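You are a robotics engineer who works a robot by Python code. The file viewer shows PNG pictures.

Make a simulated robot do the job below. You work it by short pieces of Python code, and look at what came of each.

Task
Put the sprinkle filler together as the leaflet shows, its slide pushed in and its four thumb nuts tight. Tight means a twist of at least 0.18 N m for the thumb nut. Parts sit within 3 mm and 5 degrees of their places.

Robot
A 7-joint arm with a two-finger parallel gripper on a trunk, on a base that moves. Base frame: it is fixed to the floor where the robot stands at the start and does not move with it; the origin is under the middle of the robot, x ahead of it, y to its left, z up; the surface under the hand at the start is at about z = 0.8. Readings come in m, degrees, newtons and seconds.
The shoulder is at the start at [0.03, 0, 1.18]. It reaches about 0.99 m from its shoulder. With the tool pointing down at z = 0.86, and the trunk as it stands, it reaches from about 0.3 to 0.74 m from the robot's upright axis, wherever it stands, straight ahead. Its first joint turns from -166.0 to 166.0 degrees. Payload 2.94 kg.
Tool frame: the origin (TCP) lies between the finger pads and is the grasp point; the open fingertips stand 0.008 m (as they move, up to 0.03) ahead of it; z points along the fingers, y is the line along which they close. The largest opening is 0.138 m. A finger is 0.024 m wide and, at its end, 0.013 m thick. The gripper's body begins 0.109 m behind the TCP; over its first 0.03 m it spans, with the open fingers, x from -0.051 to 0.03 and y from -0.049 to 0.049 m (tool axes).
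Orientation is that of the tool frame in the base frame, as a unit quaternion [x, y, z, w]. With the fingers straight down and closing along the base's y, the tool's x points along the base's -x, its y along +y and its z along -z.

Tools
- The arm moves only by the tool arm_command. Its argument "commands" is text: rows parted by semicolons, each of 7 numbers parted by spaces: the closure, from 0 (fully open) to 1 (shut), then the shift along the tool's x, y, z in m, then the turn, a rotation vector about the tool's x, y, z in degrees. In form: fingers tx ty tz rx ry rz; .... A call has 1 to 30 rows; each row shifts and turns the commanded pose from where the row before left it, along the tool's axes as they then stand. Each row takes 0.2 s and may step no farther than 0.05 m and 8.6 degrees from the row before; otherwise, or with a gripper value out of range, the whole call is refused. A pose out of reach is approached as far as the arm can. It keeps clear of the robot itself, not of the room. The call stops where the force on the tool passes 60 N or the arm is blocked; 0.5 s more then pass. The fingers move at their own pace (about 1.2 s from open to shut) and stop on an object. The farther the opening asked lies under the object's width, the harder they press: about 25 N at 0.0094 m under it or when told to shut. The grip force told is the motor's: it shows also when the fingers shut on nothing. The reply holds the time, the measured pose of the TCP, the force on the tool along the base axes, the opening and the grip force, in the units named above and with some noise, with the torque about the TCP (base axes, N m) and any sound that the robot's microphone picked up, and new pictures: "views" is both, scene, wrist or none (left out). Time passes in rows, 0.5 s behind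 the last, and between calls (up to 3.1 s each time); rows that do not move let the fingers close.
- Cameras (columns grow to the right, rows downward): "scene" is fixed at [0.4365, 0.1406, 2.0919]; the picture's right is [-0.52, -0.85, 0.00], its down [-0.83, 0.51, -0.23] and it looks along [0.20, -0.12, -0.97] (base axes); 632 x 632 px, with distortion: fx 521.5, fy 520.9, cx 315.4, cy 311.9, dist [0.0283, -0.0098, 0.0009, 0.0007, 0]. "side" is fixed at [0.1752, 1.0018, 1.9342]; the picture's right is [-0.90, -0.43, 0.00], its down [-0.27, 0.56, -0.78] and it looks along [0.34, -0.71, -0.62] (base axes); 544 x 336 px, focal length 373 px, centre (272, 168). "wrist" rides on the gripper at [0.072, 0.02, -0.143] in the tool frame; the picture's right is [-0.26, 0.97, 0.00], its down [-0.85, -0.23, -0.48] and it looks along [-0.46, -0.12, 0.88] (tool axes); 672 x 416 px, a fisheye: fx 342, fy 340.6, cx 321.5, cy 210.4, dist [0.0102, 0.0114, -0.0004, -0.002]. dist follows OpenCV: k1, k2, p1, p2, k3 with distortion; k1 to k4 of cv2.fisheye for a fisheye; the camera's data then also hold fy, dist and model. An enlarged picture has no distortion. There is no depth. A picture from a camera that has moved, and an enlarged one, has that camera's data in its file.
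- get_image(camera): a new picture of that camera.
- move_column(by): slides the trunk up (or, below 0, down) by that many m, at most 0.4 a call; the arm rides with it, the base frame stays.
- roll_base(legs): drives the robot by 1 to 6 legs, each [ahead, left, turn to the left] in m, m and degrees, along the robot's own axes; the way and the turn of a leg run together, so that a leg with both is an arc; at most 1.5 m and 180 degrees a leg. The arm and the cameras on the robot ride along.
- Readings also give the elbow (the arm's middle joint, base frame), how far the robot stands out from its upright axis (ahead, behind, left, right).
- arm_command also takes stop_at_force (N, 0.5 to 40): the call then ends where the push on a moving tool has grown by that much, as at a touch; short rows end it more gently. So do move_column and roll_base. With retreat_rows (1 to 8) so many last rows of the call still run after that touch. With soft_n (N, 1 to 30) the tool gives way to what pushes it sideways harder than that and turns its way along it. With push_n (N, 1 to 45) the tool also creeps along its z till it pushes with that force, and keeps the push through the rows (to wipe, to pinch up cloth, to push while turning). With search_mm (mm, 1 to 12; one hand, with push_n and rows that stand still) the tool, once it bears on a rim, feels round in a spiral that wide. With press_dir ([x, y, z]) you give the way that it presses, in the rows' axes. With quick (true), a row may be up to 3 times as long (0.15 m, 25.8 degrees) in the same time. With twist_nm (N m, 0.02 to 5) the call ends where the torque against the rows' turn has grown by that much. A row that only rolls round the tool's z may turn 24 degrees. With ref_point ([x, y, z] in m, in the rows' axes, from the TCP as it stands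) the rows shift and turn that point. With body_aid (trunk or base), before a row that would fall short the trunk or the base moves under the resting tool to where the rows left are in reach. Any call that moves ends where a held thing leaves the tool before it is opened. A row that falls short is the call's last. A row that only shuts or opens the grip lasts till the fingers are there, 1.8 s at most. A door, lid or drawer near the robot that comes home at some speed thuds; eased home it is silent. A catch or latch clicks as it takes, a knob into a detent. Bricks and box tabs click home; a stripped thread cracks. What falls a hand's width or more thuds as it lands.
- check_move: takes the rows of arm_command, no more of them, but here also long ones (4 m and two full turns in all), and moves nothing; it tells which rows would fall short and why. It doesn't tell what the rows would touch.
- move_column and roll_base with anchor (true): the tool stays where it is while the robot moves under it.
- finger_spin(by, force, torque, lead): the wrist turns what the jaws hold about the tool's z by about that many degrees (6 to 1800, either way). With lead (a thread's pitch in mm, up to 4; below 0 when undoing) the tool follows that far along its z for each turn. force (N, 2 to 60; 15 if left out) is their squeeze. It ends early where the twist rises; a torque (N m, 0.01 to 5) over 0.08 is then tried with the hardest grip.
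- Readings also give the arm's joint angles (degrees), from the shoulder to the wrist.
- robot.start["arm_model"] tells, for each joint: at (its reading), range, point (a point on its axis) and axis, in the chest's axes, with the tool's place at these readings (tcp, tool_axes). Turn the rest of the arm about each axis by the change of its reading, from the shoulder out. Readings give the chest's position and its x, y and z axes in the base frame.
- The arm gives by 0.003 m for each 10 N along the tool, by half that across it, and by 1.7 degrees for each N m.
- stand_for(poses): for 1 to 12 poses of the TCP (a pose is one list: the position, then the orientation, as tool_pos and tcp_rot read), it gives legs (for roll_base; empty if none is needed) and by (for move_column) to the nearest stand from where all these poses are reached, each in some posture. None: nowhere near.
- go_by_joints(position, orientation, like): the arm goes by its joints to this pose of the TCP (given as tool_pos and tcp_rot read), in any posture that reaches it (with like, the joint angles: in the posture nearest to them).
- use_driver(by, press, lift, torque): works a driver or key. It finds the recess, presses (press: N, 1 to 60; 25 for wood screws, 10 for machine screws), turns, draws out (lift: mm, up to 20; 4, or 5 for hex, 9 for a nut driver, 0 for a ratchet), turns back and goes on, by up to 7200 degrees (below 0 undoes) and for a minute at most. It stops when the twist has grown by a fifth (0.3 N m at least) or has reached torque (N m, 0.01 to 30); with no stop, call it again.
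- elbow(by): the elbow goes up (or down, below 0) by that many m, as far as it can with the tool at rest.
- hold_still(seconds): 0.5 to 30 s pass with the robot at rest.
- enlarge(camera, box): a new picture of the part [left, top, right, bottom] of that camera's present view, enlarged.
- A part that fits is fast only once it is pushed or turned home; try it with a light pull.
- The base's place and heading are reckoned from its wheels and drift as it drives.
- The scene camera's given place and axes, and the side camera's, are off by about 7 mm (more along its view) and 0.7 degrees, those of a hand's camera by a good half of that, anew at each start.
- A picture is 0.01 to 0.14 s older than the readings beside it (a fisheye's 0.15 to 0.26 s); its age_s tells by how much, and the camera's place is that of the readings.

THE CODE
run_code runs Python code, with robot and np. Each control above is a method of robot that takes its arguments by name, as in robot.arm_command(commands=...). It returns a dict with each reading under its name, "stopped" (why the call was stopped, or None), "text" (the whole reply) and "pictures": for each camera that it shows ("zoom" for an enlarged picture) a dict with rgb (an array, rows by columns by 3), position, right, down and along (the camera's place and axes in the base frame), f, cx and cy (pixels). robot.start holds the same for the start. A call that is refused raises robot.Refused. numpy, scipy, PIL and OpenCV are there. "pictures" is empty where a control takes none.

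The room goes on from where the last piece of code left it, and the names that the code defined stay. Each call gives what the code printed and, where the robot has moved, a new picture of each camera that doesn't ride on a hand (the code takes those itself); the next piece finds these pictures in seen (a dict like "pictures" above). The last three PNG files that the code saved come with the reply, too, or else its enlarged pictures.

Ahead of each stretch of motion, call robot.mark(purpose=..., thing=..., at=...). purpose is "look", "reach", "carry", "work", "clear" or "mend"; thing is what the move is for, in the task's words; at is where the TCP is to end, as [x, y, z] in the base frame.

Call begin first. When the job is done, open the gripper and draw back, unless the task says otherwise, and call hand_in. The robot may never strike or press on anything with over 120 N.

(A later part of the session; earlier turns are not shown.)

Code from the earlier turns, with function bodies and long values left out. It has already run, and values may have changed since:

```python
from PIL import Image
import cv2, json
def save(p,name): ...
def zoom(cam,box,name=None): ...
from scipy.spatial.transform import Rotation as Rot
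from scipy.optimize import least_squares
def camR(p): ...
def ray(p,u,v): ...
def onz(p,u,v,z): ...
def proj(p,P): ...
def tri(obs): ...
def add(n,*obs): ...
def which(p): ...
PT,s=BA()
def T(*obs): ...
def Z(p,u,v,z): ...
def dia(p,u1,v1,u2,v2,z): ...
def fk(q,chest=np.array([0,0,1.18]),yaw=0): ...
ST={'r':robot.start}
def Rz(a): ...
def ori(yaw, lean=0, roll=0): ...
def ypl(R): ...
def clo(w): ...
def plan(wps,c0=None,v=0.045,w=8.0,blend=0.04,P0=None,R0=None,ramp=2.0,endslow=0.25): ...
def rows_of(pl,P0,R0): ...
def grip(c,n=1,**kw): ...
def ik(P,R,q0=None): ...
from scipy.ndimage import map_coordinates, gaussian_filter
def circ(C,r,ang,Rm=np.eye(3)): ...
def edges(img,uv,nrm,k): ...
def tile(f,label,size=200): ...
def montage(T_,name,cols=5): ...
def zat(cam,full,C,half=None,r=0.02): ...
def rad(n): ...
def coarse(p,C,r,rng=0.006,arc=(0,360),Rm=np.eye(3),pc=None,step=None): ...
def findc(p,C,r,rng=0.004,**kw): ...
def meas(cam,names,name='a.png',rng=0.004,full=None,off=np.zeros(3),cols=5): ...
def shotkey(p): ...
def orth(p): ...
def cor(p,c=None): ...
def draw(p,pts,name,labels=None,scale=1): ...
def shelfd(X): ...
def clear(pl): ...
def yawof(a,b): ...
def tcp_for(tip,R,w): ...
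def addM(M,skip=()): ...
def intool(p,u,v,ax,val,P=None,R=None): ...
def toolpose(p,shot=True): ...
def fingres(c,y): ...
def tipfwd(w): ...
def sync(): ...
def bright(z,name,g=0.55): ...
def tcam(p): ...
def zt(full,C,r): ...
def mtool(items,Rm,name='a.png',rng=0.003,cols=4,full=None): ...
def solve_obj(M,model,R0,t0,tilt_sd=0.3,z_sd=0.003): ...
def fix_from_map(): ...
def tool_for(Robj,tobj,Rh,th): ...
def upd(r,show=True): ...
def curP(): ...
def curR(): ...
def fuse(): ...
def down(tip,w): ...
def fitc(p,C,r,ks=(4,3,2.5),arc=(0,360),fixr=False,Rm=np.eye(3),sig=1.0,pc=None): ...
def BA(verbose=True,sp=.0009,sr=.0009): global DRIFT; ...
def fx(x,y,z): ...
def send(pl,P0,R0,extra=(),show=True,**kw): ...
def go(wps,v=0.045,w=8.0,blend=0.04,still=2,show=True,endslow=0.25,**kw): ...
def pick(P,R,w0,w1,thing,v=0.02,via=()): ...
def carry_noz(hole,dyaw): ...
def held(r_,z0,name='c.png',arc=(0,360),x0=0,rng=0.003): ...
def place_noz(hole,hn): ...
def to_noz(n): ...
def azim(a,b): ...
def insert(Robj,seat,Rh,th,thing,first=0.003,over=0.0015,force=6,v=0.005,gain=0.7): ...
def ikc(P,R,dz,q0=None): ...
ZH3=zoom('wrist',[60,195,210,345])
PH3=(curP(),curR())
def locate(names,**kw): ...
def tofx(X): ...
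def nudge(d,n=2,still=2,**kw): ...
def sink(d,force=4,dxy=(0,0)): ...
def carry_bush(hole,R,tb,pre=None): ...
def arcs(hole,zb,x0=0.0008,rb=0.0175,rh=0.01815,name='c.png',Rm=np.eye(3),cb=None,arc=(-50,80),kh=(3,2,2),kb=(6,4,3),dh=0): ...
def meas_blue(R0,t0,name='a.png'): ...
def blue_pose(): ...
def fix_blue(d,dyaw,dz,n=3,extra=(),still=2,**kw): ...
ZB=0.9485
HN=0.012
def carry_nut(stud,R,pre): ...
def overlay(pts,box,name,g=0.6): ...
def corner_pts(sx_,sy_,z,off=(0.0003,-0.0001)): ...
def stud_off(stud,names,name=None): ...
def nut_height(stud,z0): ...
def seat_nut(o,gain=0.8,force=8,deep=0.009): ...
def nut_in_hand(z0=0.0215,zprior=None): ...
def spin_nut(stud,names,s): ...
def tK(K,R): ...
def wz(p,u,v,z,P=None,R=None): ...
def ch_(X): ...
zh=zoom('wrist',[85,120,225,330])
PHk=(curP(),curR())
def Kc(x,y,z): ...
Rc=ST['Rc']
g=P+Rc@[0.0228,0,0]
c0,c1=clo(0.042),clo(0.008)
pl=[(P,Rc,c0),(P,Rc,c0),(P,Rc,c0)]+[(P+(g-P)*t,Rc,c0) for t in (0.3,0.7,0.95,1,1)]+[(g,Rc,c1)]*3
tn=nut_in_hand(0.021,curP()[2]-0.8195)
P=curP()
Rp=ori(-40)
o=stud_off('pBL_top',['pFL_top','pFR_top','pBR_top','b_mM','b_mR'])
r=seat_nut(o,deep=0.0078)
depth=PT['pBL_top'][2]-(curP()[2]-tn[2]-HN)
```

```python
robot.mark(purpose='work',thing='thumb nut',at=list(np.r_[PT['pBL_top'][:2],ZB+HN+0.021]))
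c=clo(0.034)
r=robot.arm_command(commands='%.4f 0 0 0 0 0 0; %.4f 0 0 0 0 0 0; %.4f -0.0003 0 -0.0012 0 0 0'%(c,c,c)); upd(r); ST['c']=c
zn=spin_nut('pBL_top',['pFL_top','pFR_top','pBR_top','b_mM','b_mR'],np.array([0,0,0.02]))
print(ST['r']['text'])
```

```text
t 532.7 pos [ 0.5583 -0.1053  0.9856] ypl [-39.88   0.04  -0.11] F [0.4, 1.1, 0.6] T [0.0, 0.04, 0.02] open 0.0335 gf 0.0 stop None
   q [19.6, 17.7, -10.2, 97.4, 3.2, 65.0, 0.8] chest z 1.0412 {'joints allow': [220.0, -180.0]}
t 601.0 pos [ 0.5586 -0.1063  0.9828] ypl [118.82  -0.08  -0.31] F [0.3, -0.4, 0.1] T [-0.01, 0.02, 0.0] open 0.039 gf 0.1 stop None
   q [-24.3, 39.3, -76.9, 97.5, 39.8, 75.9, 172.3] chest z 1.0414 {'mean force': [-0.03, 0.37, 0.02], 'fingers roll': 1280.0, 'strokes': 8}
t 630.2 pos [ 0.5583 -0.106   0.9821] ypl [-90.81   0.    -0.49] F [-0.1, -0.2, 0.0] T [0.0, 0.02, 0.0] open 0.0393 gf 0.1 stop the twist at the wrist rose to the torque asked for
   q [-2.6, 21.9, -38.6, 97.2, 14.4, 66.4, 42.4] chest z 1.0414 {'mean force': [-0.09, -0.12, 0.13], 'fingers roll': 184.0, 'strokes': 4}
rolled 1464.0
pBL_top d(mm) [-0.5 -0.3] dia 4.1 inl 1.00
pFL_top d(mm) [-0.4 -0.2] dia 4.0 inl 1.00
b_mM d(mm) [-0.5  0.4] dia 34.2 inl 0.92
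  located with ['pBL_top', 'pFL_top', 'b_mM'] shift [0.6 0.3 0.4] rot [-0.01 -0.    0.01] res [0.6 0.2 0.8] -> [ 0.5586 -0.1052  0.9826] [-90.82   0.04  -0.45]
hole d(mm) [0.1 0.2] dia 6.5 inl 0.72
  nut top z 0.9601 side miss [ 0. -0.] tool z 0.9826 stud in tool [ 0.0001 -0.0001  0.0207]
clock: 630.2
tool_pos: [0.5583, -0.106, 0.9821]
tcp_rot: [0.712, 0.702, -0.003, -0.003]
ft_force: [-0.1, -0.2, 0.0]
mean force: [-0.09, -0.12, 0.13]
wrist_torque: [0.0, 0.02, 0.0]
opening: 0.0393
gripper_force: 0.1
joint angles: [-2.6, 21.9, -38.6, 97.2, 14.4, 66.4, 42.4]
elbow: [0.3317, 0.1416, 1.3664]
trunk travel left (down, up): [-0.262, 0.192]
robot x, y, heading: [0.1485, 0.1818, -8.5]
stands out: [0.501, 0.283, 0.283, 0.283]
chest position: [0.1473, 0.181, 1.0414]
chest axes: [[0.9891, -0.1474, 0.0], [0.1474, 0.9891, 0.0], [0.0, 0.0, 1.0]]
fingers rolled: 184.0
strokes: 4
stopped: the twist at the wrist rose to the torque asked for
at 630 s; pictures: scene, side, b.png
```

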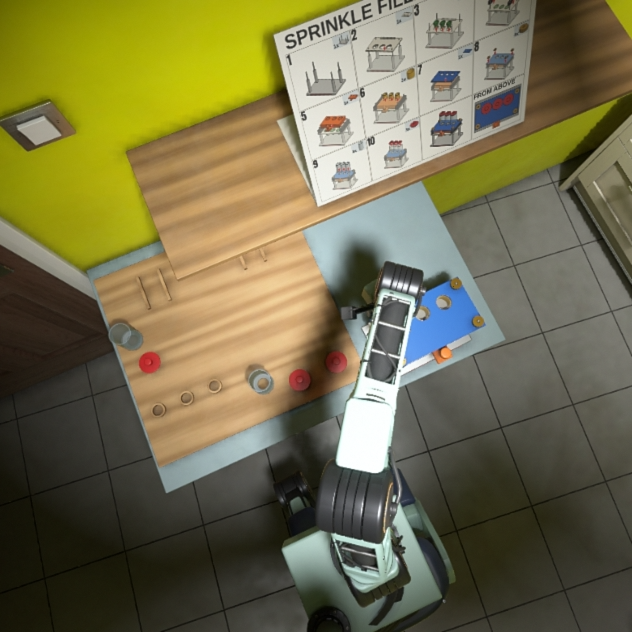

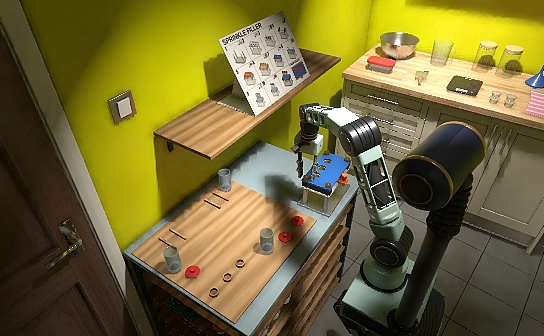

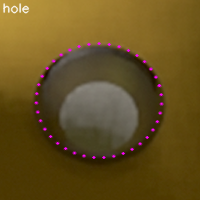

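```python
z9=zoom('scene',[305,95,535,215],'a.png')
zh3=zoom('side',[205,160,245,200]); 
zh1=zoom('side',[150,238,194,282]); 
zh2=zoom('side',[245,220,289,264]); 
sh1=zoom('scene',[100,310,155,365]); sh2=zoom('scene',[232,352,287,407])
print([z['rgb'].shape for z in (zh3,zh1,zh2,sh1,sh2)])
save(zh3,'b.png')
im=np.hstack([cv2.resize(z['rgb'],(400,400)) for z in (zh1,zh2,sh1,sh2)]); Image.fromarray(im).save('c.png')
```

```text
[(336, 544, 3), (336, 544, 3), (336, 544, 3), (632, 632, 3), (632, 632, 3)]
at 630 s; pictures: a.png, b.png, c.png
```

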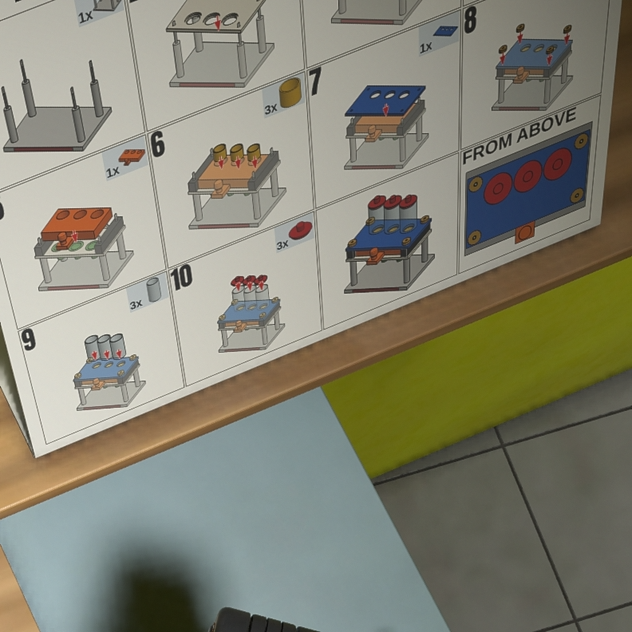

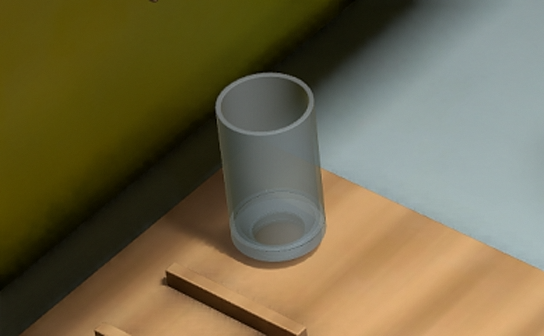

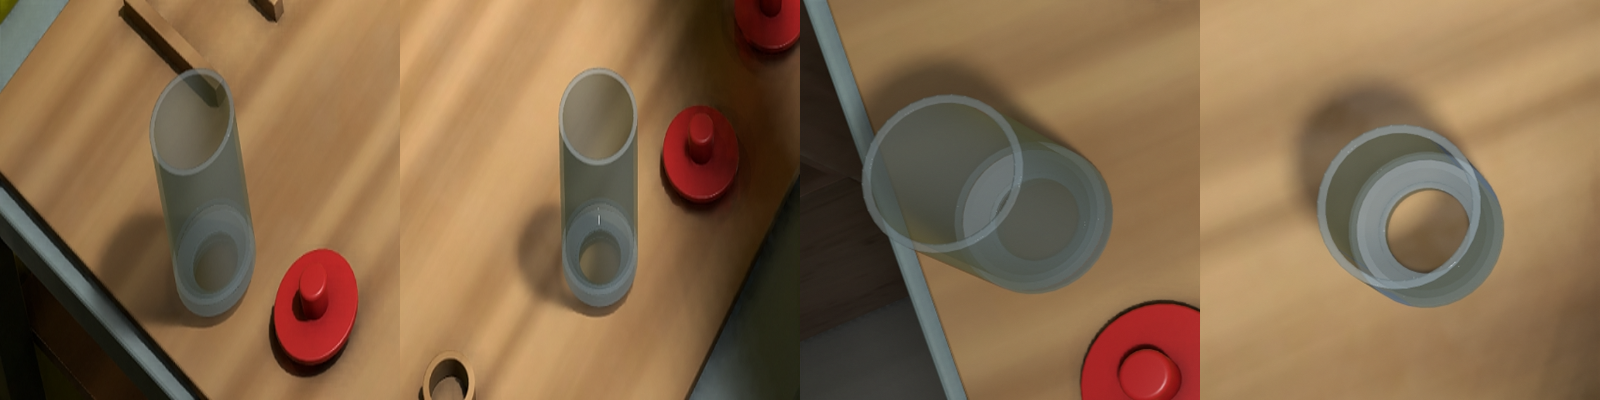

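```python
RH=0.02535
H={}
def rimfit(z,C,r=RH,rng=0.006,pc=None,Rm=np.eye(3)):
    f=findc(z,np.array(C),r,rng,pc=pc,Rm=Rm) ; return f
Ts=[]
for n,C,zs in (('h1',(0.858,0.404,0.902),(sh1,zh1)),('h2',(0.597,0.187,0.902),(sh2,zh2)),('h3',(0.915,-0.045,0.902),(zh3,))):
    obs=[]
    for z in zs:
        f=rimfit(z,C,rng=0.012 if n=='h3' else 0.006); Ts.append(tile(f,n)); print(n,f['C'],'dia %.1f inl %.2f'%(f['r']*2000,f['inl']),f['uv']); obs.append((z,*f['uv']))
    if len(obs)>1: X,e=T(*obs); print(' tri',X,e); H[n]=X
montage(Ts,'a.png',5)
save(ZH3,'b.png'); print(PH3, PHk)
save(zh,'c.png')
```

```text
h1 [0.8605 0.4037 0.902 ] dia 51.0 inl 0.94 [224.6603 273.5124]
h1 [0.8606 0.4035 0.902 ] dia 50.9 inl 0.90 [260.8263 101.3158]
 tri [0.8604 0.4036 0.9022] [0. 0.]
h2 [0.5966 0.1868 0.902 ] dia 50.8 inl 0.99 [313.7695 325.9159]
h2 [0.5968 0.1864 0.902 ] dia 51.2 inl 0.99 [268.6361  96.6396]
 tri [0.5966 0.1868 0.9025] [0.0001 0.0001]
h3 [ 0.9169 -0.0469  0.902 ] dia 51.4 inl 0.99 [264.2501 103.1366]
(array([0.8507, 0.121 , 0.8704]), array([[-0.8472, -0.0518,  0.5287],
       [-0.0443,  0.9987,  0.0268],
       [-0.5294, -0.0007, -0.8484]])) (array([0.935 , 0.044 , 0.8666]), array([[-0.7839,  0.1405,  0.6048],
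       [ 0.1109,  0.9901, -0.0862],
       [-0.6109, -0.0005, -0.7917]]))
at 630 s; pictures: a.png, b.png, c.png
```

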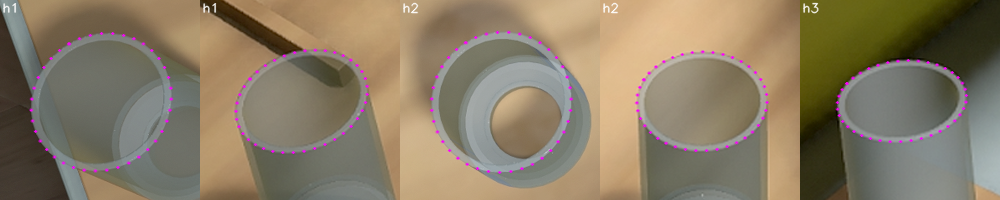

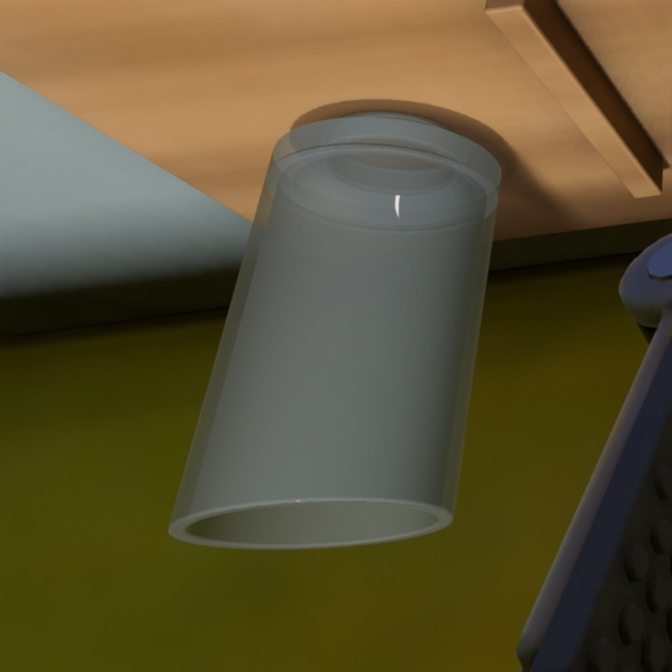

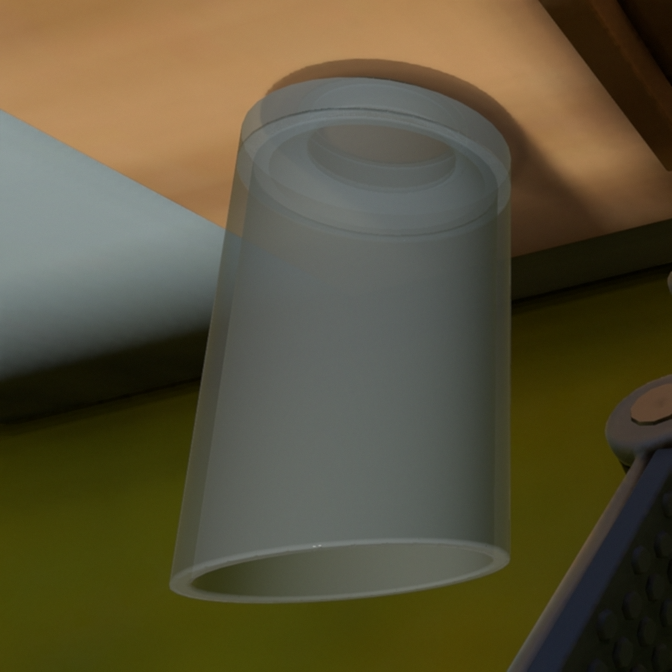

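```python
def wcam(z,P,R):
    pc=tcam(z); q=dict(pc); q['position']=P+R@pc['position']; q['right'],q['down'],q['along']=R@pc['right'],R@pc['down'],R@pc['along']; return q
obs=[]; Ts=[]
f0=rimfit(zh3,(0.9169,-0.0469,0.9023)); obs.append((cor(zh3),*f0['uv']))
for z,(P,R) in ((ZH3,PH3),(zh,PHk)):
    pc=wcam(z,P,R); f=findc(z,np.array([0.9169,-0.0469,0.9023]),RH,0.004,pc=pc); Ts.append(tile(f,'h3')); print(f['C'],f['r']*2,f['inl'],f['uv']); obs.append((pc,*f['uv']))
X,e=tri(obs); print(X,e); H['h3']=X
ims=[]
for z,(P,R) in ((ZH3,PH3),(zh,PHk)):
    pc=wcam(z,P,R); im=(255*(z['rgb']/255.)**0.6).astype(np.uint8)
    for zz,r_,col in ((0.9023,RH,(255,0,255)),(0.8135,RH,(255,0,255)),(0.8075,0.0168,(0,255,255))):
        for q in proj(pc,circ(np.r_[X[:2],zz],r_,np.linspace(0,6.283,60))): cv2.circle(im,tuple(np.round(q*16).astype(int)),20,col,-1,cv2.LINE_AA,4)
    ims.append(im)
Image.fromarray(np.hstack(ims)).save('a.png')
```

```text
[ 0.9176 -0.0482  0.9023] 0.05172347810415042 0.8194444444444444 [319.3422 526.6035]
[ 0.9197 -0.05    0.9023] 0.05218337736707342 0.8333333333333334 [352.5466 575.1854]
[ 0.9162 -0.0464  0.9029] [0.00035679372728257287, 0.0004872221551135232, 0.0003323860835812516]
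at 630 s; pictures: a.png
```

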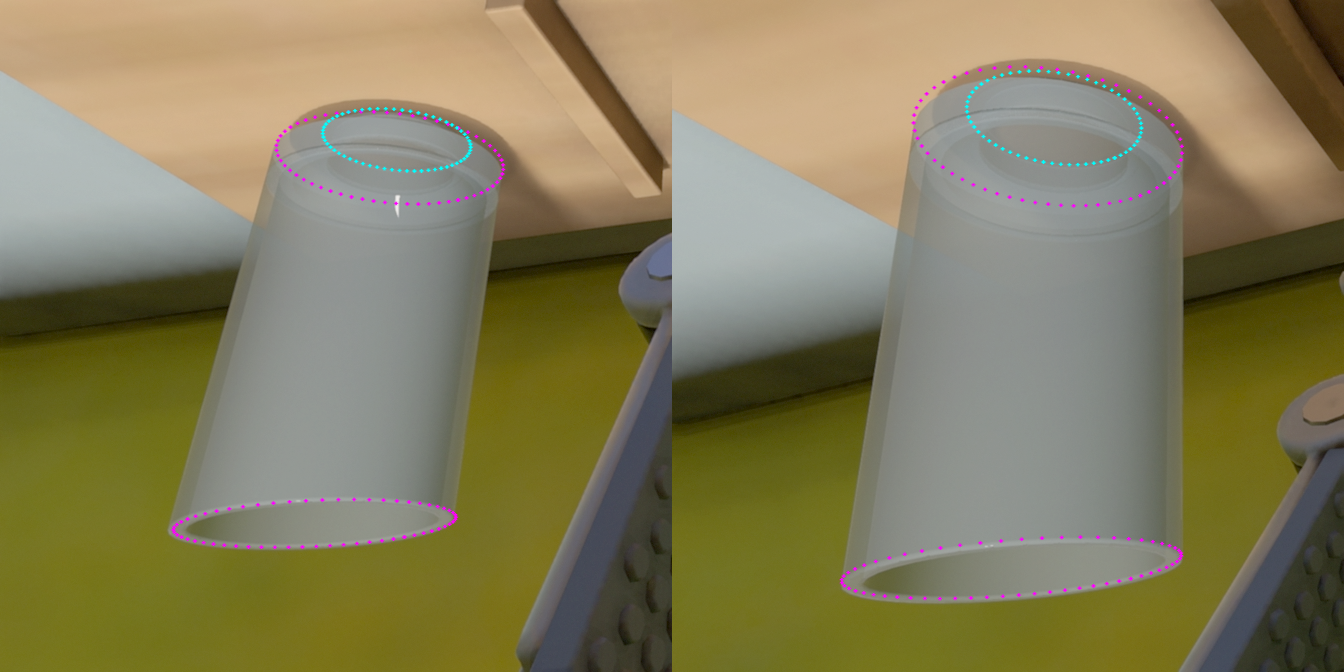

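```python
for n in H: PT[n]=np.r_[H[n][:2],0.9025]
def hop_grasp(n,yaw,lean,zc,ahead=0.010):
    R=ori(yaw,lean); return np.r_[PT[n][:2],zc]-R[:,2]*ahead,R
P0=curP()
for lean in (32,35,38):
    Pg,Rg=hop_grasp('h3',-16,lean,0.862)
    u=np.array([np.cos(np.radians(-16)),np.sin(np.radians(-16)),0])
    wps=[(P0+[0,0,0.035],ST['Rc'],clo(0.042)),(np.array([0.68,-0.05,0.99]),ori(-45,10),clo(0.065)),(Pg-u*0.075+[0,0,0.03],ori(-16,lean-6),clo(0.085)),(Pg,Rg,clo(0.085))]
    pl,_,_=plan(wps,R0=ST['Rc']); print(lean,Pg,len(pl)); o=clear(pl); print('q6',np.round([a[2][5] for a in o]))
```

```text
32 [ 0.9111 -0.0449  0.8705] 15
min shelf clearance [ 0.128  0.119  0.099  0.081  0.064  0.049  0.035  0.021  0.024  0.012
 -0.001 -0.007  0.002  0.009  0.011] ik err 0.0 q end [ 9. 51.  0. 68.  1. 29. -2.]
q6 [68. 70. 68. 66. 64. 62. 60. 56. 50. 44. 38. 33. 30. 29. 29.]
35 [ 0.9107 -0.0448  0.8702] 15
min shelf clearance [0.128 0.119 0.099 0.08  0.063 0.048 0.034 0.022 0.027 0.018 0.01  0.007
 0.013 0.019 0.022] ik err 0.0 q end [ 9. 49.  0. 73.  1. 23. -2.]
q6 [68. 70. 68. 66. 64. 62. 60. 55. 48. 41. 34. 28. 25. 23. 23.]
38 [ 0.9103 -0.0447  0.8699] 15
min shelf clearance [0.128 0.119 0.098 0.079 0.062 0.046 0.032 0.022 0.03  0.024 0.02  0.021
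 0.025 0.031 0.033] ik err 0.0 q end [ 9. 48.  0. 76.  2. 17. -3.]
q6 [68. 70. 68. 66. 63. 61. 59. 54. 46. 38. 30. 23. 19. 18. 17.]
at 630 s; pictures: none, as the robot has not moved
```

```python
Pg,Rg=hop_grasp('h3',-16,38,0.862)
qg=ik(Pg,Rg)[0]
zc=0.862+(ZB-0.815)
for hole in ('b_mR','b_mM','b_mL'):
  for yaw in (10,-6,-16,-30,-50,-70,-96):
    R=ori(yaw,38); P=np.r_[PT[hole][:2],zc]-R[:,2]*0.01
    q,J,e=ik(P,R,qg); print(hole,yaw,q.round(),round(e,1))
u=np.array([np.cos(np.radians(-16)),np.sin(np.radians(-16)),0])
R=ori(-16,38); P=np.r_[PT['b_mR'][:2],zc]-R[:,2]*0.01
wps=[(Pg+[0,0,0.012],Rg,.7),(Pg-u*0.09+[0,-0.02,0.022],ori(-16,36),.7),(np.array([0.68,-0.17,0.99]),ori(-16,34),.7),(P+[0.06,0,0.035],ori(-16,37),.7),(P+[0,0,0.025],R,.7),(P+[0,0,0.013],R,.7)]
pl,_,_=plan(wps,P0=Pg,R0=Rg); o=clear(pl); print(np.round([a[2] for a in o]))
```

```text
b_mR 10 [  61.   23.    0.   97.   44.   61. -102.] 0.0
b_mR -6 [ 59.  16.  -0. 106.  47.  48. -91.] 0.0
b_mR -16 [ 57.  13.  -0. 111.  48.  39. -83.] 0.0
b_mR -30 [ 52.   9.  -1. 116.  43.  28. -65.] 0.0
b_mR -50 [ 43.   6.  -1. 120.   6.  16.  -7.] 0.0
b_mR -70 [ 33.   8.  -2. 117. -40.  25.  59.] 0.0
b_mR -96 [ 25.  16.  -2. 107. -46.  47.  90.] 0.0
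b_mM 10 [  58.   16.   -0.  107.   46.   57. -102.] 0.0
b_mM -6 [ 55.   9.  -1. 116.  49.  44. -91.] 0.0
b_mM -16 [ 52.   6.  -1. 120.  49.  36. -81.] 0.0
b_mM -30 [ 46.   2.  -1. 124.  42.  24. -60.] 0.0
b_mM -50 [ 36.   1.  -1. 126. -10.  15.  13.] 0.0
b_mM -70 [ 27.   4.  -1. 123. -46.  28.  70.] 0.0
b_mM -96 [ 19.  12.  -2. 112. -47.  50.  96.] 0.0
b_mL 10 [  53.    9.   -1.  116.   48.   53. -102.] 0.0
b_mL -6 [ 50.   3.  -1. 124.  50.  40. -89.] 0.0
b_mL -16 [ 46.  -0.  -1. 128.  49.  31. -78.] 0.0
b_mL -30 [ 39.  -4.  -2. 131.  36.  20. -50.] 0.0
b_mL -50 [ 29.  -4.  -0. 132. -26.  17.  35.] 0.0
b_mL -70 [ 19.   0.  -0. 127. -49.  33.  80.] 0.0
b_mL -96 [ 12.  10.  -1. 115. -47.  54. 103.] 0.0
min shelf clearance [0.024 0.034 0.05  0.066 0.076 0.078 0.087 0.097 0.113 0.135 0.164 0.204
 0.23  0.233] ik err 0.0 q end [ 57.  12.   0. 110.  46.  41. -80.]
[[  9.  46.  -0.  78.   2.  18.  -3.]
 [ 10.  41.   0.  86.   4.  16.  -6.]
 [ 12.  36.   1.  94.   8.  14. -11.]
 [ 15.  31.   1.  99.  14.  15. -20.]
 [ 19.  28.   1. 101.  20.  18. -29.]
 [ 23.  25.   0. 102.  24.  21. -36.]
 [ 28.  22.   0. 102.  27.  26. -41.]
 [ 32.  19.   0. 102.  28.  30. -46.]
 [ 37.  17.   0. 103.  32.  33. -53.]
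 [ 43.  16.  -0. 103.  35.  36. -60.]
 [ 48.  15.  -0. 103.  38.  40. -66.]
 [ 54.  12.  -0. 106.  42.  41. -73.]
 [ 57.  11.  -0. 109.  44.  42. -79.]
 [ 57.  12.   0. 110.  46.  41. -80.]]
at 630 s; pictures: none, as the robot has not moved
```

```python
Pg,Rg=hop_grasp('h3',-16,38,0.862)
P0=curP()
Ppre=Pg-u*0.07+[0,0,0.012]
wps=[(P0+[0,0,0.035],ST['Rc'],clo(0.042)),(np.array([0.67,-0.06,0.98]),ori(-48,12),clo(0.065)),(np.array([0.77,-0.012,0.905]),ori(-20,30),clo(0.085)),(Ppre,ori(-16,36),clo(0.085))]
pl,_,_=plan(wps,R0=ST['Rc']); o=clear(pl); print('q6',np.round([a[2][5] for a in o]))
if min(a[0] for a in o)>0.02:
    robot.mark(purpose='reach',thing='hopper',at=list(Pg))
    r=go(wps)
    full=fuse(); save(full,'a.png')
    P,R=curP(),curR()
    m=mtool({'rim':(R.T@(PT['h3']-P),RH)},R.T,name='b.png',rng=0.005,cols=1,full=full)['rim']
    print(P+R@m['C'],PT['h3'])
```

```text
min shelf clearance [0.128 0.12  0.102 0.085 0.07  0.057 0.046 0.041 0.048 0.06  0.066 0.067
 0.056 0.051 0.05 ] ik err 0.0 q end [ 9. 38.  0. 93.  2. 13. -3.]
q6 [68. 70. 67. 64. 61. 59. 56. 51. 43. 35. 27. 20. 16. 14. 13.]
t 633.8 pos [ 0.843  -0.0253  0.8827] ypl [-16.35  35.98   0.11] F [-0.1, 0.2, 0.2] T [0.0, 0.0, 0.01] open 0.0853 gf 0.0 stop None
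   q [4.5, 38.0, -5.6, 92.9, 14.9, 13.6, -13.4] chest z 1.0414 {'mean force': [0.68, 0.1, -0.02], 'joints allow': [230.0, -220.0]}
rim d(mm) [-2.2  0.1] dia 50.6 inl 0.58
[ 0.914  -0.0463  0.9025] [ 0.9162 -0.0464  0.9025]
at 634 s; pictures: scene, side, a.png, b.png
```

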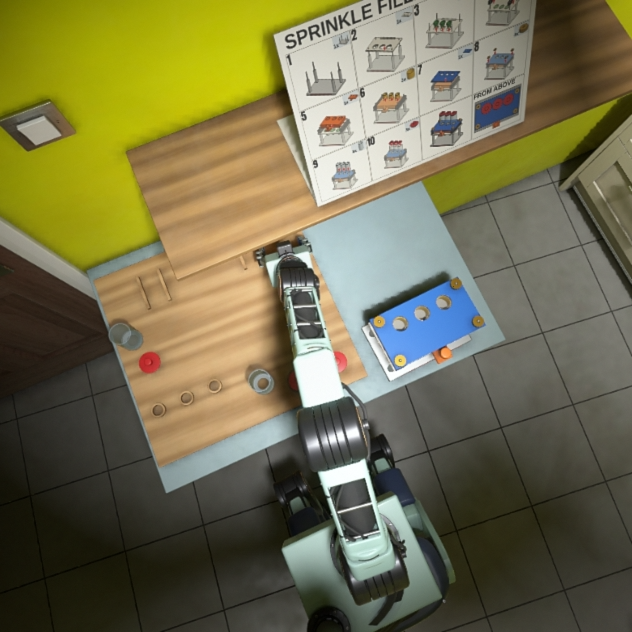

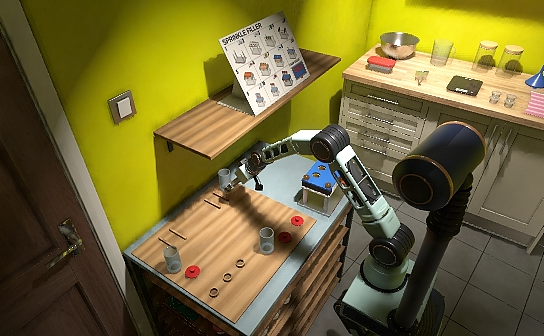

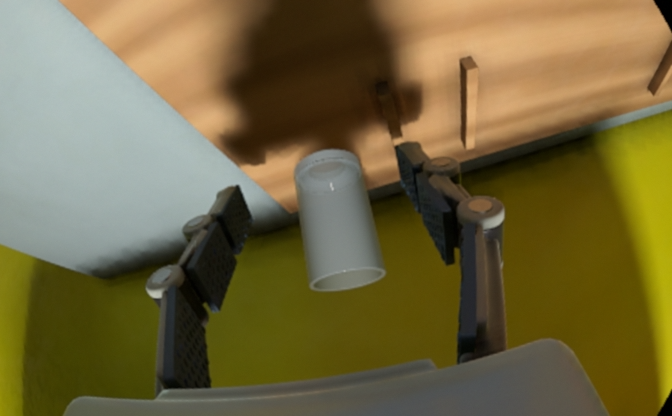

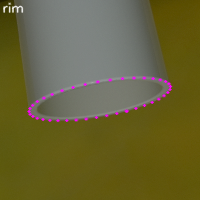

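```python
zH=zoom('wrist',[255,135,425,305]); PHz=(curP(),curR())
pc=wcam(zH,*PHz); im=(255*(zH['rgb']/255.)**0.6).astype(np.uint8); X=PT['h3']
for zz,r_,col in ((0.9025,RH,(255,0,255)),(0.8155,RH,(255,0,255)),(0.8075,0.0168,(0,255,255))):
    for q in proj(pc,circ(np.r_[X[:2],zz],r_,np.linspace(0,6.283,40))): cv2.circle(im,tuple(np.round(q*16).astype(int)),16,col,-1,cv2.LINE_AA,4)
Image.fromarray(im).save('a.png')
zB=zoom('wrist',[285,130,375,220]); bright(zB,'b.png',0.7)
```

```text
at 634 s; pictures: a.png, b.png
```

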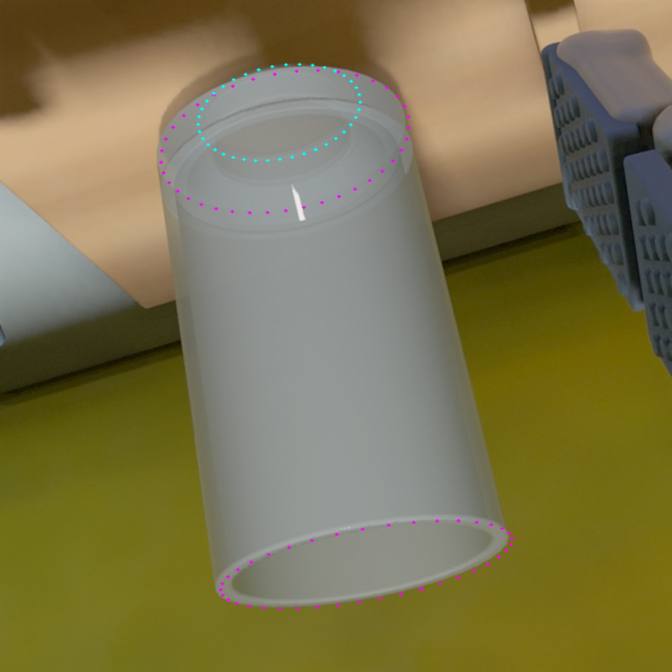

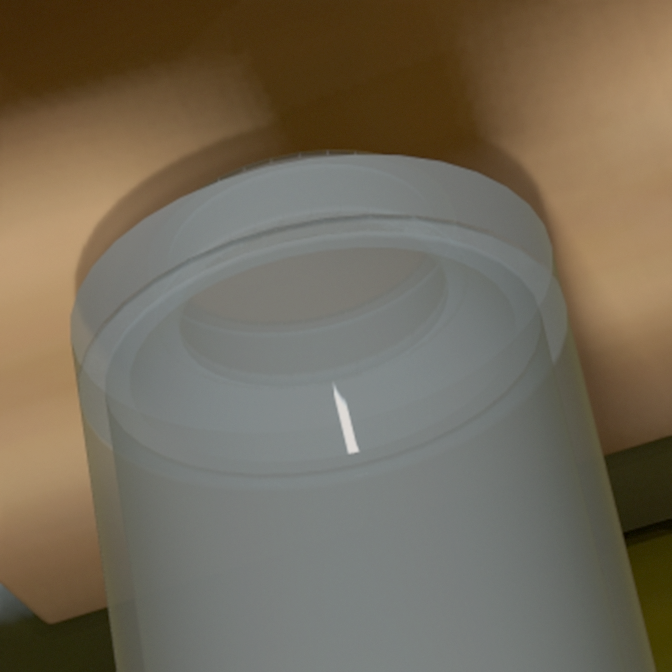

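```python
HG=dict(r=0.0254,h=0.095,hs=0.0075,rs=0.0245)
def hop_pts(B,Rm,o,G=HG,parts=('side','top','sh'),zr=(0.025,0.09)):
    """B: spigot's foot centre; Rm axes; returns list of (name, points, points a bit along the edge)"""
    v=Rm.T@(o-B); a0=np.arctan2(v[1],v[0]); D=np.hypot(v[0],v[1]); out=[]
    if 'side' in parts and D>G['r']*1.1:
        da=np.arccos(G['r']/D); zs=np.linspace(zr[0],zr[1],30)
        for s in (-1,1):
            a=a0+s*da; p=np.stack([0*zs+G['r']*np.cos(a),0*zs+G['r']*np.sin(a),zs],1); out.append(('side',B+p@Rm.T,B+(p+[0,0,1e-4])@Rm.T))
    if 'top' in parts:
        a=a0+np.radians(np.linspace(90,270,50)); C=B+Rm[:,2]*G['h']; out.append(('top',circ(C,G['r'],a,Rm),circ(C,G['r'],a+1e-3,Rm)))
    if 'topn' in parts:
        a=a0+np.radians(np.linspace(-75,75,40)); C=B+Rm[:,2]*G['h']; out.append(('topn',circ(C,G['r'],a,Rm),circ(C,G['r'],a+1e-3,Rm)))
    if 'sh' in parts:
        a=a0+np.radians(np.r_[np.linspace(-70,-22,20),np.linspace(22,70,20)]); C=B+Rm[:,2]*G['hs']; out.append(('sh',circ(C,G['rs'],a,Rm),circ(C,G['rs'],a+1e-3,Rm)))
    return out
def hop_fit(z,pc,B,Rm,free=('x','y','z','tx','ty'),G=None,ks=(10,6,4,3),name='a.png',parts=('side','top','topn','sh'),prior=None,zr=(0.025,0.09)):
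    G=dict(HG if G is None else G); img=gaussian_filter(np.sqrt(z['rgb'].astype(float)),(1.3,1.3,0)); o=np.array(pc['position']); B=np.array(B,float); Hh,W=img.shape[:2]
    sig=dict(x=5,y=5,z=5,tx=30,ty=30,h=3,hs=3,rs=2,r=1); sig.update(prior or {})
    def app(x):
        d=dict(zip(free,x*1e-3)); G2={k:G[k]+d.get(k,0) for k in G}
        return B+Rm@[d.get('x',0),d.get('y',0),d.get('z',0)],Rm@Rot.from_rotvec([d.get('tx',0),d.get('ty',0),0]).as_matrix(),G2
    x=np.zeros(len(free))
    for k in ks:
        b,r_,g=app(x); pts=hop_pts(b,r_,o,g,parts,zr); uv=proj(pc,np.vstack([p[1] for p in pts])); tg=proj(pc,np.vstack([p[2] for p in pts]))-uv; tg/=np.linalg.norm(tg,axis=1)[:,None]; n=np.stack([tg[:,1],-tg[:,0]],1)
        d,gr=edges(img,uv,n,k); E=uv+d[:,None]*n; ok=(gr>0.15*np.median(gr))&(E[:,0]>2)&(E[:,0]<W-3)&(E[:,1]>2)&(E[:,1]<Hh-3)
        def f(x):
            b,r_,g=app(x); q=proj(pc,np.vstack([p[1] for p in hop_pts(b,r_,o,g,parts,zr)])); return np.r_[((q-E)*n).sum(1)[ok],x/np.array([sig[a] for a in free])*2]
        s=least_squares(f,x,loss='cauchy',f_scale=max(0.6,k/5)); x=s.x
    b,r_,g=app(x); res=s.fun[:-len(free)]
    lab=np.concatenate([[p[0]]*len(p[1]) for p in pts])[ok]
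    print('  fit',dict(zip(free,x.round(2))),'inl',{p:round(float((np.abs(res[lab==p])<1.2).mean()),2) for p in set(lab)})
    if name:
        im=(255*(z['rgb']/255.)**0.6).astype(np.uint8)
        for q in proj(pc,np.vstack([p[1] for p in hop_pts(b,r_,o,g,parts,zr)])): cv2.circle(im,tuple(np.round(q*16).astype(int)),14,(255,0,255),-1,cv2.LINE_AA,4)
        for q in proj(pc,circ(b,0.0166,np.linspace(0,6.283,50),r_)): cv2.circle(im,tuple(np.round(q*16).astype(int)),14,(0,255,255),-1,cv2.LINE_AA,4)
        Image.fromarray(im).save(name)
    return b,r_,g
b,r_,g=hop_fit(zH,wcam(zH,*PHz),np.r_[PT['h3'][:2],0.8075],np.eye(3),free=('x','y','h','hs','rs','tx','ty'),prior=dict(tx=3,ty=3)); print(b,g)
for z,PR in ((ZH3,PH3),(zh,PHk)):
    print(hop_fit(z,wcam(z,*PR),np.r_[PT['h3'][:2],0.8075],np.eye(3),free=('x','y','h','hs','rs','tx','ty'),prior=dict(tx=3,ty=3),name='b.png')[::2])
```

```text
fit {'x': np.float64(-1.79), 'y': np.float64(-0.02), 'h': np.float64(-0.11), 'hs': np.float64(0.25), 'rs': np.float64(0.64), 'tx': np.float64(2.5), 'ty': np.float64(5.85)} inl {np.str_('side'): 1.0, np.str_('sh'): 0.95, np.str_('topn'): 0.55, np.str_('top'): 1.0}
[ 0.9144 -0.0464  0.8075] {'r': 0.0254, 'h': np.float64(0.09488681366089056), 'hs': np.float64(0.007753397820855388), 'rs': np.float64(0.025137879256268265)}
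  fit {'x': np.float64(-1.68), 'y': np.float64(1.09), 'h': np.float64(0.6), 'hs': np.float64(1.06), 'rs': np.float64(0.59), 'tx': np.float64(1.15), 'ty': np.float64(-3.19)} inl {np.str_('side'): 1.0, np.str_('sh'): 1.0, np.str_('topn'): 0.57, np.str_('top'): 1.0}
(array([ 0.9145, -0.0453,  0.8075]), {'r': 0.0254, 'h': np.float64(0.09559748181981544), 'hs': np.float64(0.008560249806226957), 'rs': np.float64(0.025092173372631418)})
  fit {'x': np.float64(-0.22), 'y': np.float64(0.51), 'h': np.float64(0.75), 'hs': np.float64(1.21), 'rs': np.float64(0.7), 'tx': np.float64(1.06), 'ty': np.float64(0.3)} inl {np.str_('side'): 0.98, np.str_('sh'): 1.0, np.str_('topn'): 0.57, np.str_('top'): 1.0}
(array([ 0.916 , -0.0459,  0.8075]), {'r': 0.0254, 'h': np.float64(0.09574951618453637), 'hs': np.float64(0.008705552504684574), 'rs': np.float64(0.025196848031307482)})
at 634 s; pictures: a.png, b.png
```

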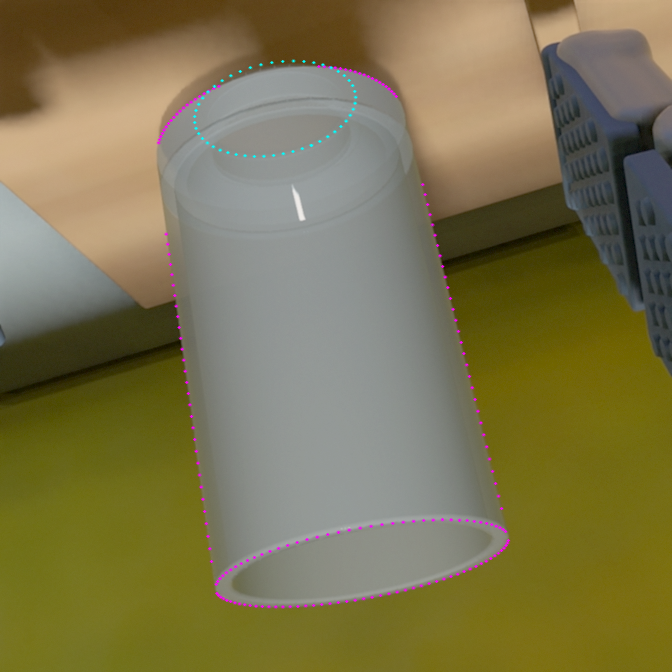

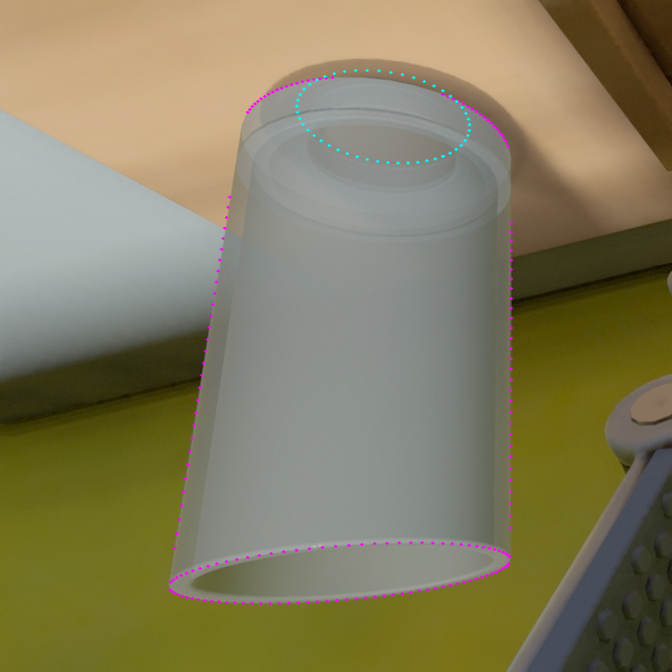

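```python
HG.update(rs=0.0251,hs=0.007,h=0.094)
PT['h3']=np.array([0.915,-0.0462,0.9028])
Pg,Rg=hop_grasp('h3',-16,38,0.862)
pl,_,_=plan([(Pg,Rg,clo(0.062))],v=0.025,R0=ST['Rc']); o=clear(pl)
robot.mark(purpose='reach',thing='hopper',at=list(Pg))
r=go([(Pg-u*0.03+[0,0,0.003],ori(-16,37.5),clo(0.078)),(Pg,Rg,clo(0.064))],v=0.025,blend=0.015)
def hop_now(B,Rm=np.eye(3),name='a.png',pad=12,**kw):
    """B,Rm: guess in the base frame; returns foot and axes in the tool frame"""
    full=fuse(); P,R=curP(),curR(); Bt=R.T@(B-P); Rt=R.T@Rm; pc=tcam(full)
    uv=proj(pc,np.vstack([circ(Bt+Rt[:,2]*zz,RH,np.linspace(0,6.28,16),Rt) for zz in (0,0.094)])); lo,hi=uv.min(0)-pad,uv.max(0)+pad; c=(lo+hi)/2; hf=(hi-lo).max()/2
    z=zoom('wrist',[int(max(0,c[0]-hf)),int(max(0,c[1]-hf)),int(min(672,c[0]+hf)),int(min(416,c[1]+hf))]); ST['z']=z
    kw.setdefault('parts',('side','top','sh'))
    b,r_,g=hop_fit(z,tcam(z),Bt,Rt,name=name,**kw); return b,r_
b,r_=hop_now(np.r_[PT['h3'][:2],0.8087],prior=dict(tx=8,ty=8))
P,R=curP(),curR(); print('foot',P+R@b,'axis',R@r_[:,2],'grip point in tool',b+r_[:,2]*0.0533)
```

```text
min shelf clearance [0.046 0.041 0.036 0.034 0.034] ik err 0.0 q end [ 9. 48. -0. 77.  2. 17. -3.]
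t 635.4 pos [ 0.9095 -0.0456  0.8693] ypl [-15.78  37.94  -0.04] F [-0.4, -0.5, 0.6] T [-0.01, 0.02, 0.01] open 0.0635 gf 0.0 stop None
   q [4.9, 48.4, -6.0, 76.7, 14.6, 17.6, -12.4] chest z 1.0414 {'mean force': [-0.06, 0.25, -0.09], 'joints allow': [220.0, -220.0]}
  fit {'x': np.float64(-0.04), 'y': np.float64(-0.62), 'z': np.float64(0.94), 'tx': np.float64(2.19), 'ty': np.float64(5.27)} inl {np.str_('side'): 0.98, np.str_('sh'): 1.0, np.str_('top'): 1.0}
foot [ 0.915  -0.0468  0.8096] axis [ 0.0053 -0.0022  1.    ] grip point in tool [-0.0007 -0.0009  0.0091]
at 635 s; pictures: scene, side, a.png
```

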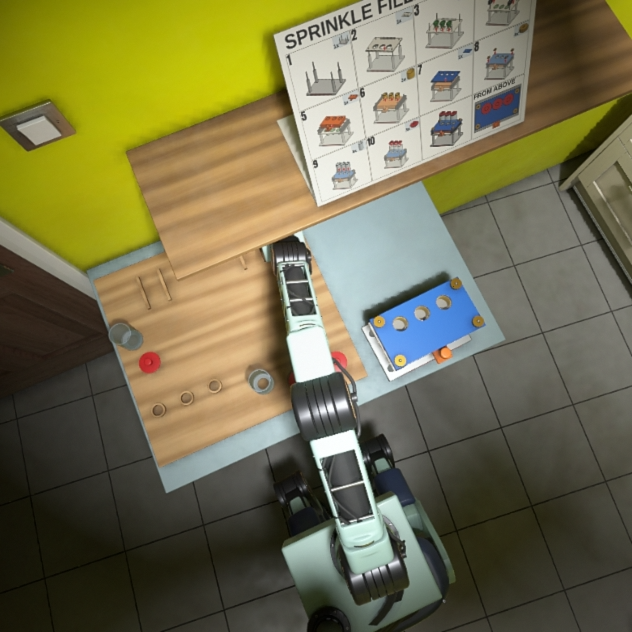

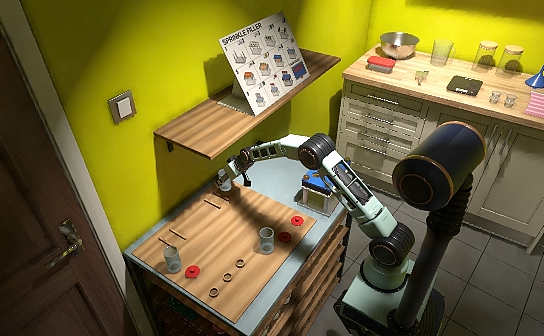

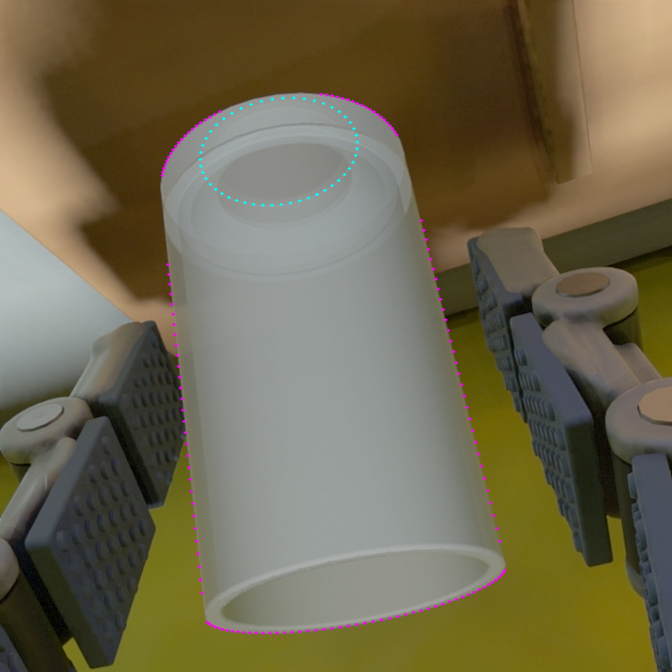

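```python
r=robot.arm_command(commands='%.4f 0 -0.0006 0 0 0 0; %.4f 0 0 0 0 0 0; %.4f 0 0 0 0 0 0; %.4f 0 0 0 0 0 0'%(clo(0.056),clo(0.048),clo(0.040),clo(0.040))); ST['c']=clo(0.040); upd(r)
bh,Rh=hop_now(np.r_[PT['h3'][:2],0.809],prior=dict(tx=20,ty=20))
P,R=curP(),curR(); print('foot',P+R@bh,'axis',R@Rh[:,2],'grip point in tool',bh+Rh[:,2]*0.0533, bh, Rh[:,2])
```

```text
t 637.0 pos [ 0.9084 -0.0451  0.8682] ypl [-15.78  37.94  -0.04] F [0.0, 0.2, 1.4] T [0.02, -0.03, -0.01] open 0.0507 gf 22.9 stop None
   q [5.0, 48.3, -5.9, 76.8, 14.6, 17.6, -12.5] chest z 1.0414 {'mean force': [0.26, 0.32, 0.03], 'joints allow': [220.0, -210.0]}
  fit {'x': np.float64(-0.63), 'y': np.float64(-0.11), 'z': np.float64(-0.18), 'tx': np.float64(3.96), 'ty': np.float64(9.2)} inl {np.str_('side'): 0.98, np.str_('sh'): 1.0, np.str_('top'): 1.0}
foot [ 0.9144 -0.0463  0.8088] axis [ 0.0092 -0.004   0.9999] grip point in tool [-0.0008  0.      0.0094] [0.0324 0.0001 0.0512] [-0.622  -0.0014 -0.783 ]
at 637 s; pictures: scene, side, a.png
```

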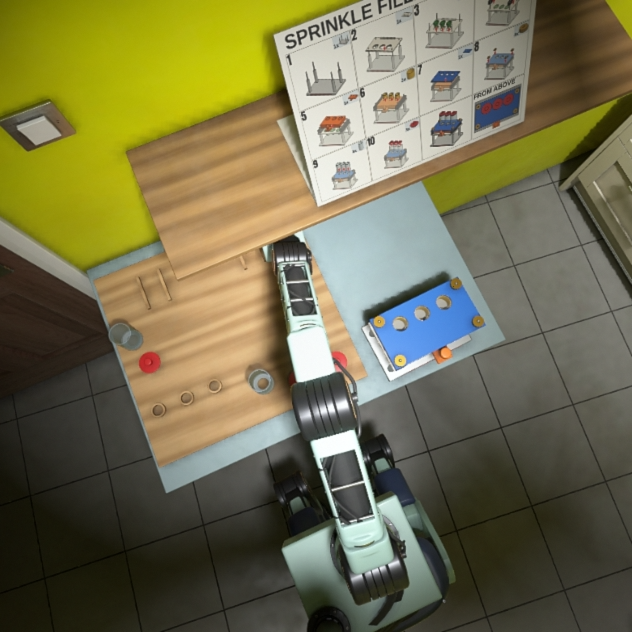

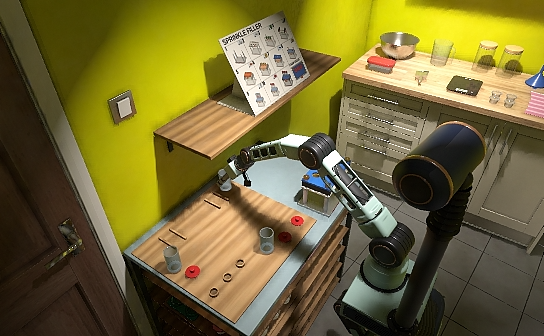

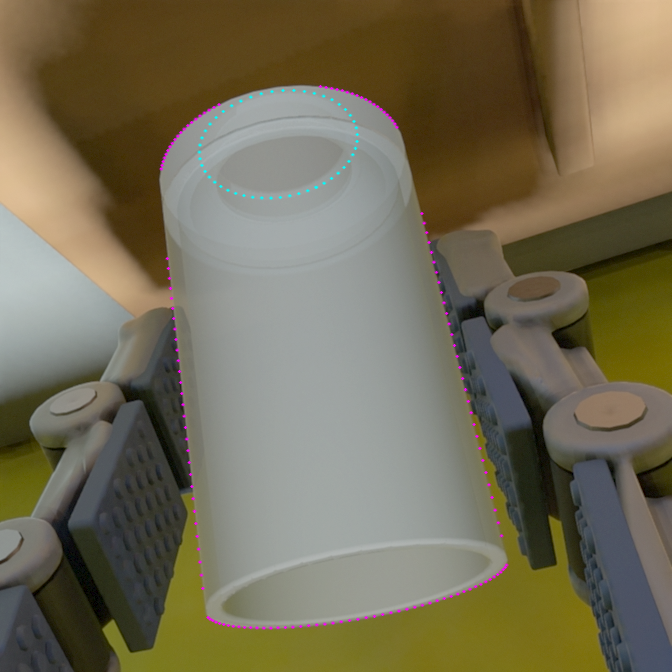

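```python
def hop_pose(hole,yaw,bh,ax,dz):
    lean=np.degrees(np.arctan2(-ax[0],-ax[2])); R=ori(yaw,lean); return np.r_[PT[hole][:2],ZB+dz]-R@bh,R
c=ST['c']; P0=curP()
Ph,Rp=hop_pose('b_mR',-16,bh,np.array([-0.619,0,-0.785]),0.008); print(Ph,ypl(Rp))
wps=[(P0+[-0.004,0,0.012],ST['Rc'],c),(P0-u*0.09+[0,-0.02,0.026],ori(-16,36),c),(np.array([0.68,-0.17,1.0]),ori(-16,35),c),(Ph+[0.07,0.015,0.034],ori(-16,37),c),(Ph+[0,0,0.018],Rp,c),(Ph,Rp,c)]
pl,_,_=plan(wps,R0=ST['Rc'],v=0.04,blend=0.025); o=clear(pl); print(np.round([p+r_@bh for p,r_,_ in pl],3))
if min(a[0] for a in o)>0.02:
    robot.mark(purpose='carry',thing='hopper',at=list(Ph-[0,0,0.015]))
    r=go(wps,v=0.04,blend=0.025)
    P,R=curP(),curR()
    bh2,Rh2=hop_now(P+R@bh,R@Rh,prior=dict(tx=20,ty=20)); print(bh2,Rh2[:,2])
    save(robot.get_image(camera='wrist')['pictures']['wrist'],'b.png')
```

```text
[ 0.5133 -0.2531  1.0167] [-16.     38.257   0.   ]
min shelf clearance [0.027 0.033 0.048 0.061 0.071 0.074 0.077 0.084 0.092 0.104 0.124 0.148
 0.179 0.216 0.232 0.234] ik err 0.0 q end [ 57.  12.   0. 110.  46.  41. -81.]
[[ 0.907 -0.046  0.821]
 [ 0.877 -0.044  0.826]
 [ 0.839 -0.043  0.833]
 [ 0.809 -0.056  0.847]
 [ 0.785 -0.078  0.865]
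 [ 0.76  -0.101  0.883]
 [ 0.735 -0.123  0.901]
 [ 0.71  -0.146  0.92 ]
 [ 0.685 -0.168  0.937]
 [ 0.657 -0.189  0.953]
 [ 0.629 -0.209  0.968]
 [ 0.601 -0.229  0.983]
 [ 0.569 -0.243  0.986]
 [ 0.534 -0.251  0.978]
 [ 0.519 -0.255  0.966]
 [ 0.519 -0.255  0.956]]
t 640.7 pos [ 0.5126 -0.254   1.0159] ypl [-15.63  38.21  -0.18] F [-0.2, 0.5, -0.4] T [0.0, -0.02, -0.03] open 0.0507 gf 23.3 stop None
   q [63.7, 11.6, 7.4, 110.8, 44.3, 39.7, -80.0] chest z 1.0417 {'mean force': [0.06, -0.23, -0.42], 'joints allow': [260.0, -180.0]}
  fit {'x': np.float64(0.28), 'y': np.float64(1.04), 'z': np.float64(0.17), 'tx': np.float64(-0.75), 'ty': np.float64(-3.45)} inl {np.str_('side'): 0.93, np.str_('sh'): 1.0, np.str_('top'): 1.0}
[0.0323 0.0001 0.0512] [-0.6195 -0.0011 -0.785 ]
at 641 s; pictures: scene, side, a.png, b.png
```

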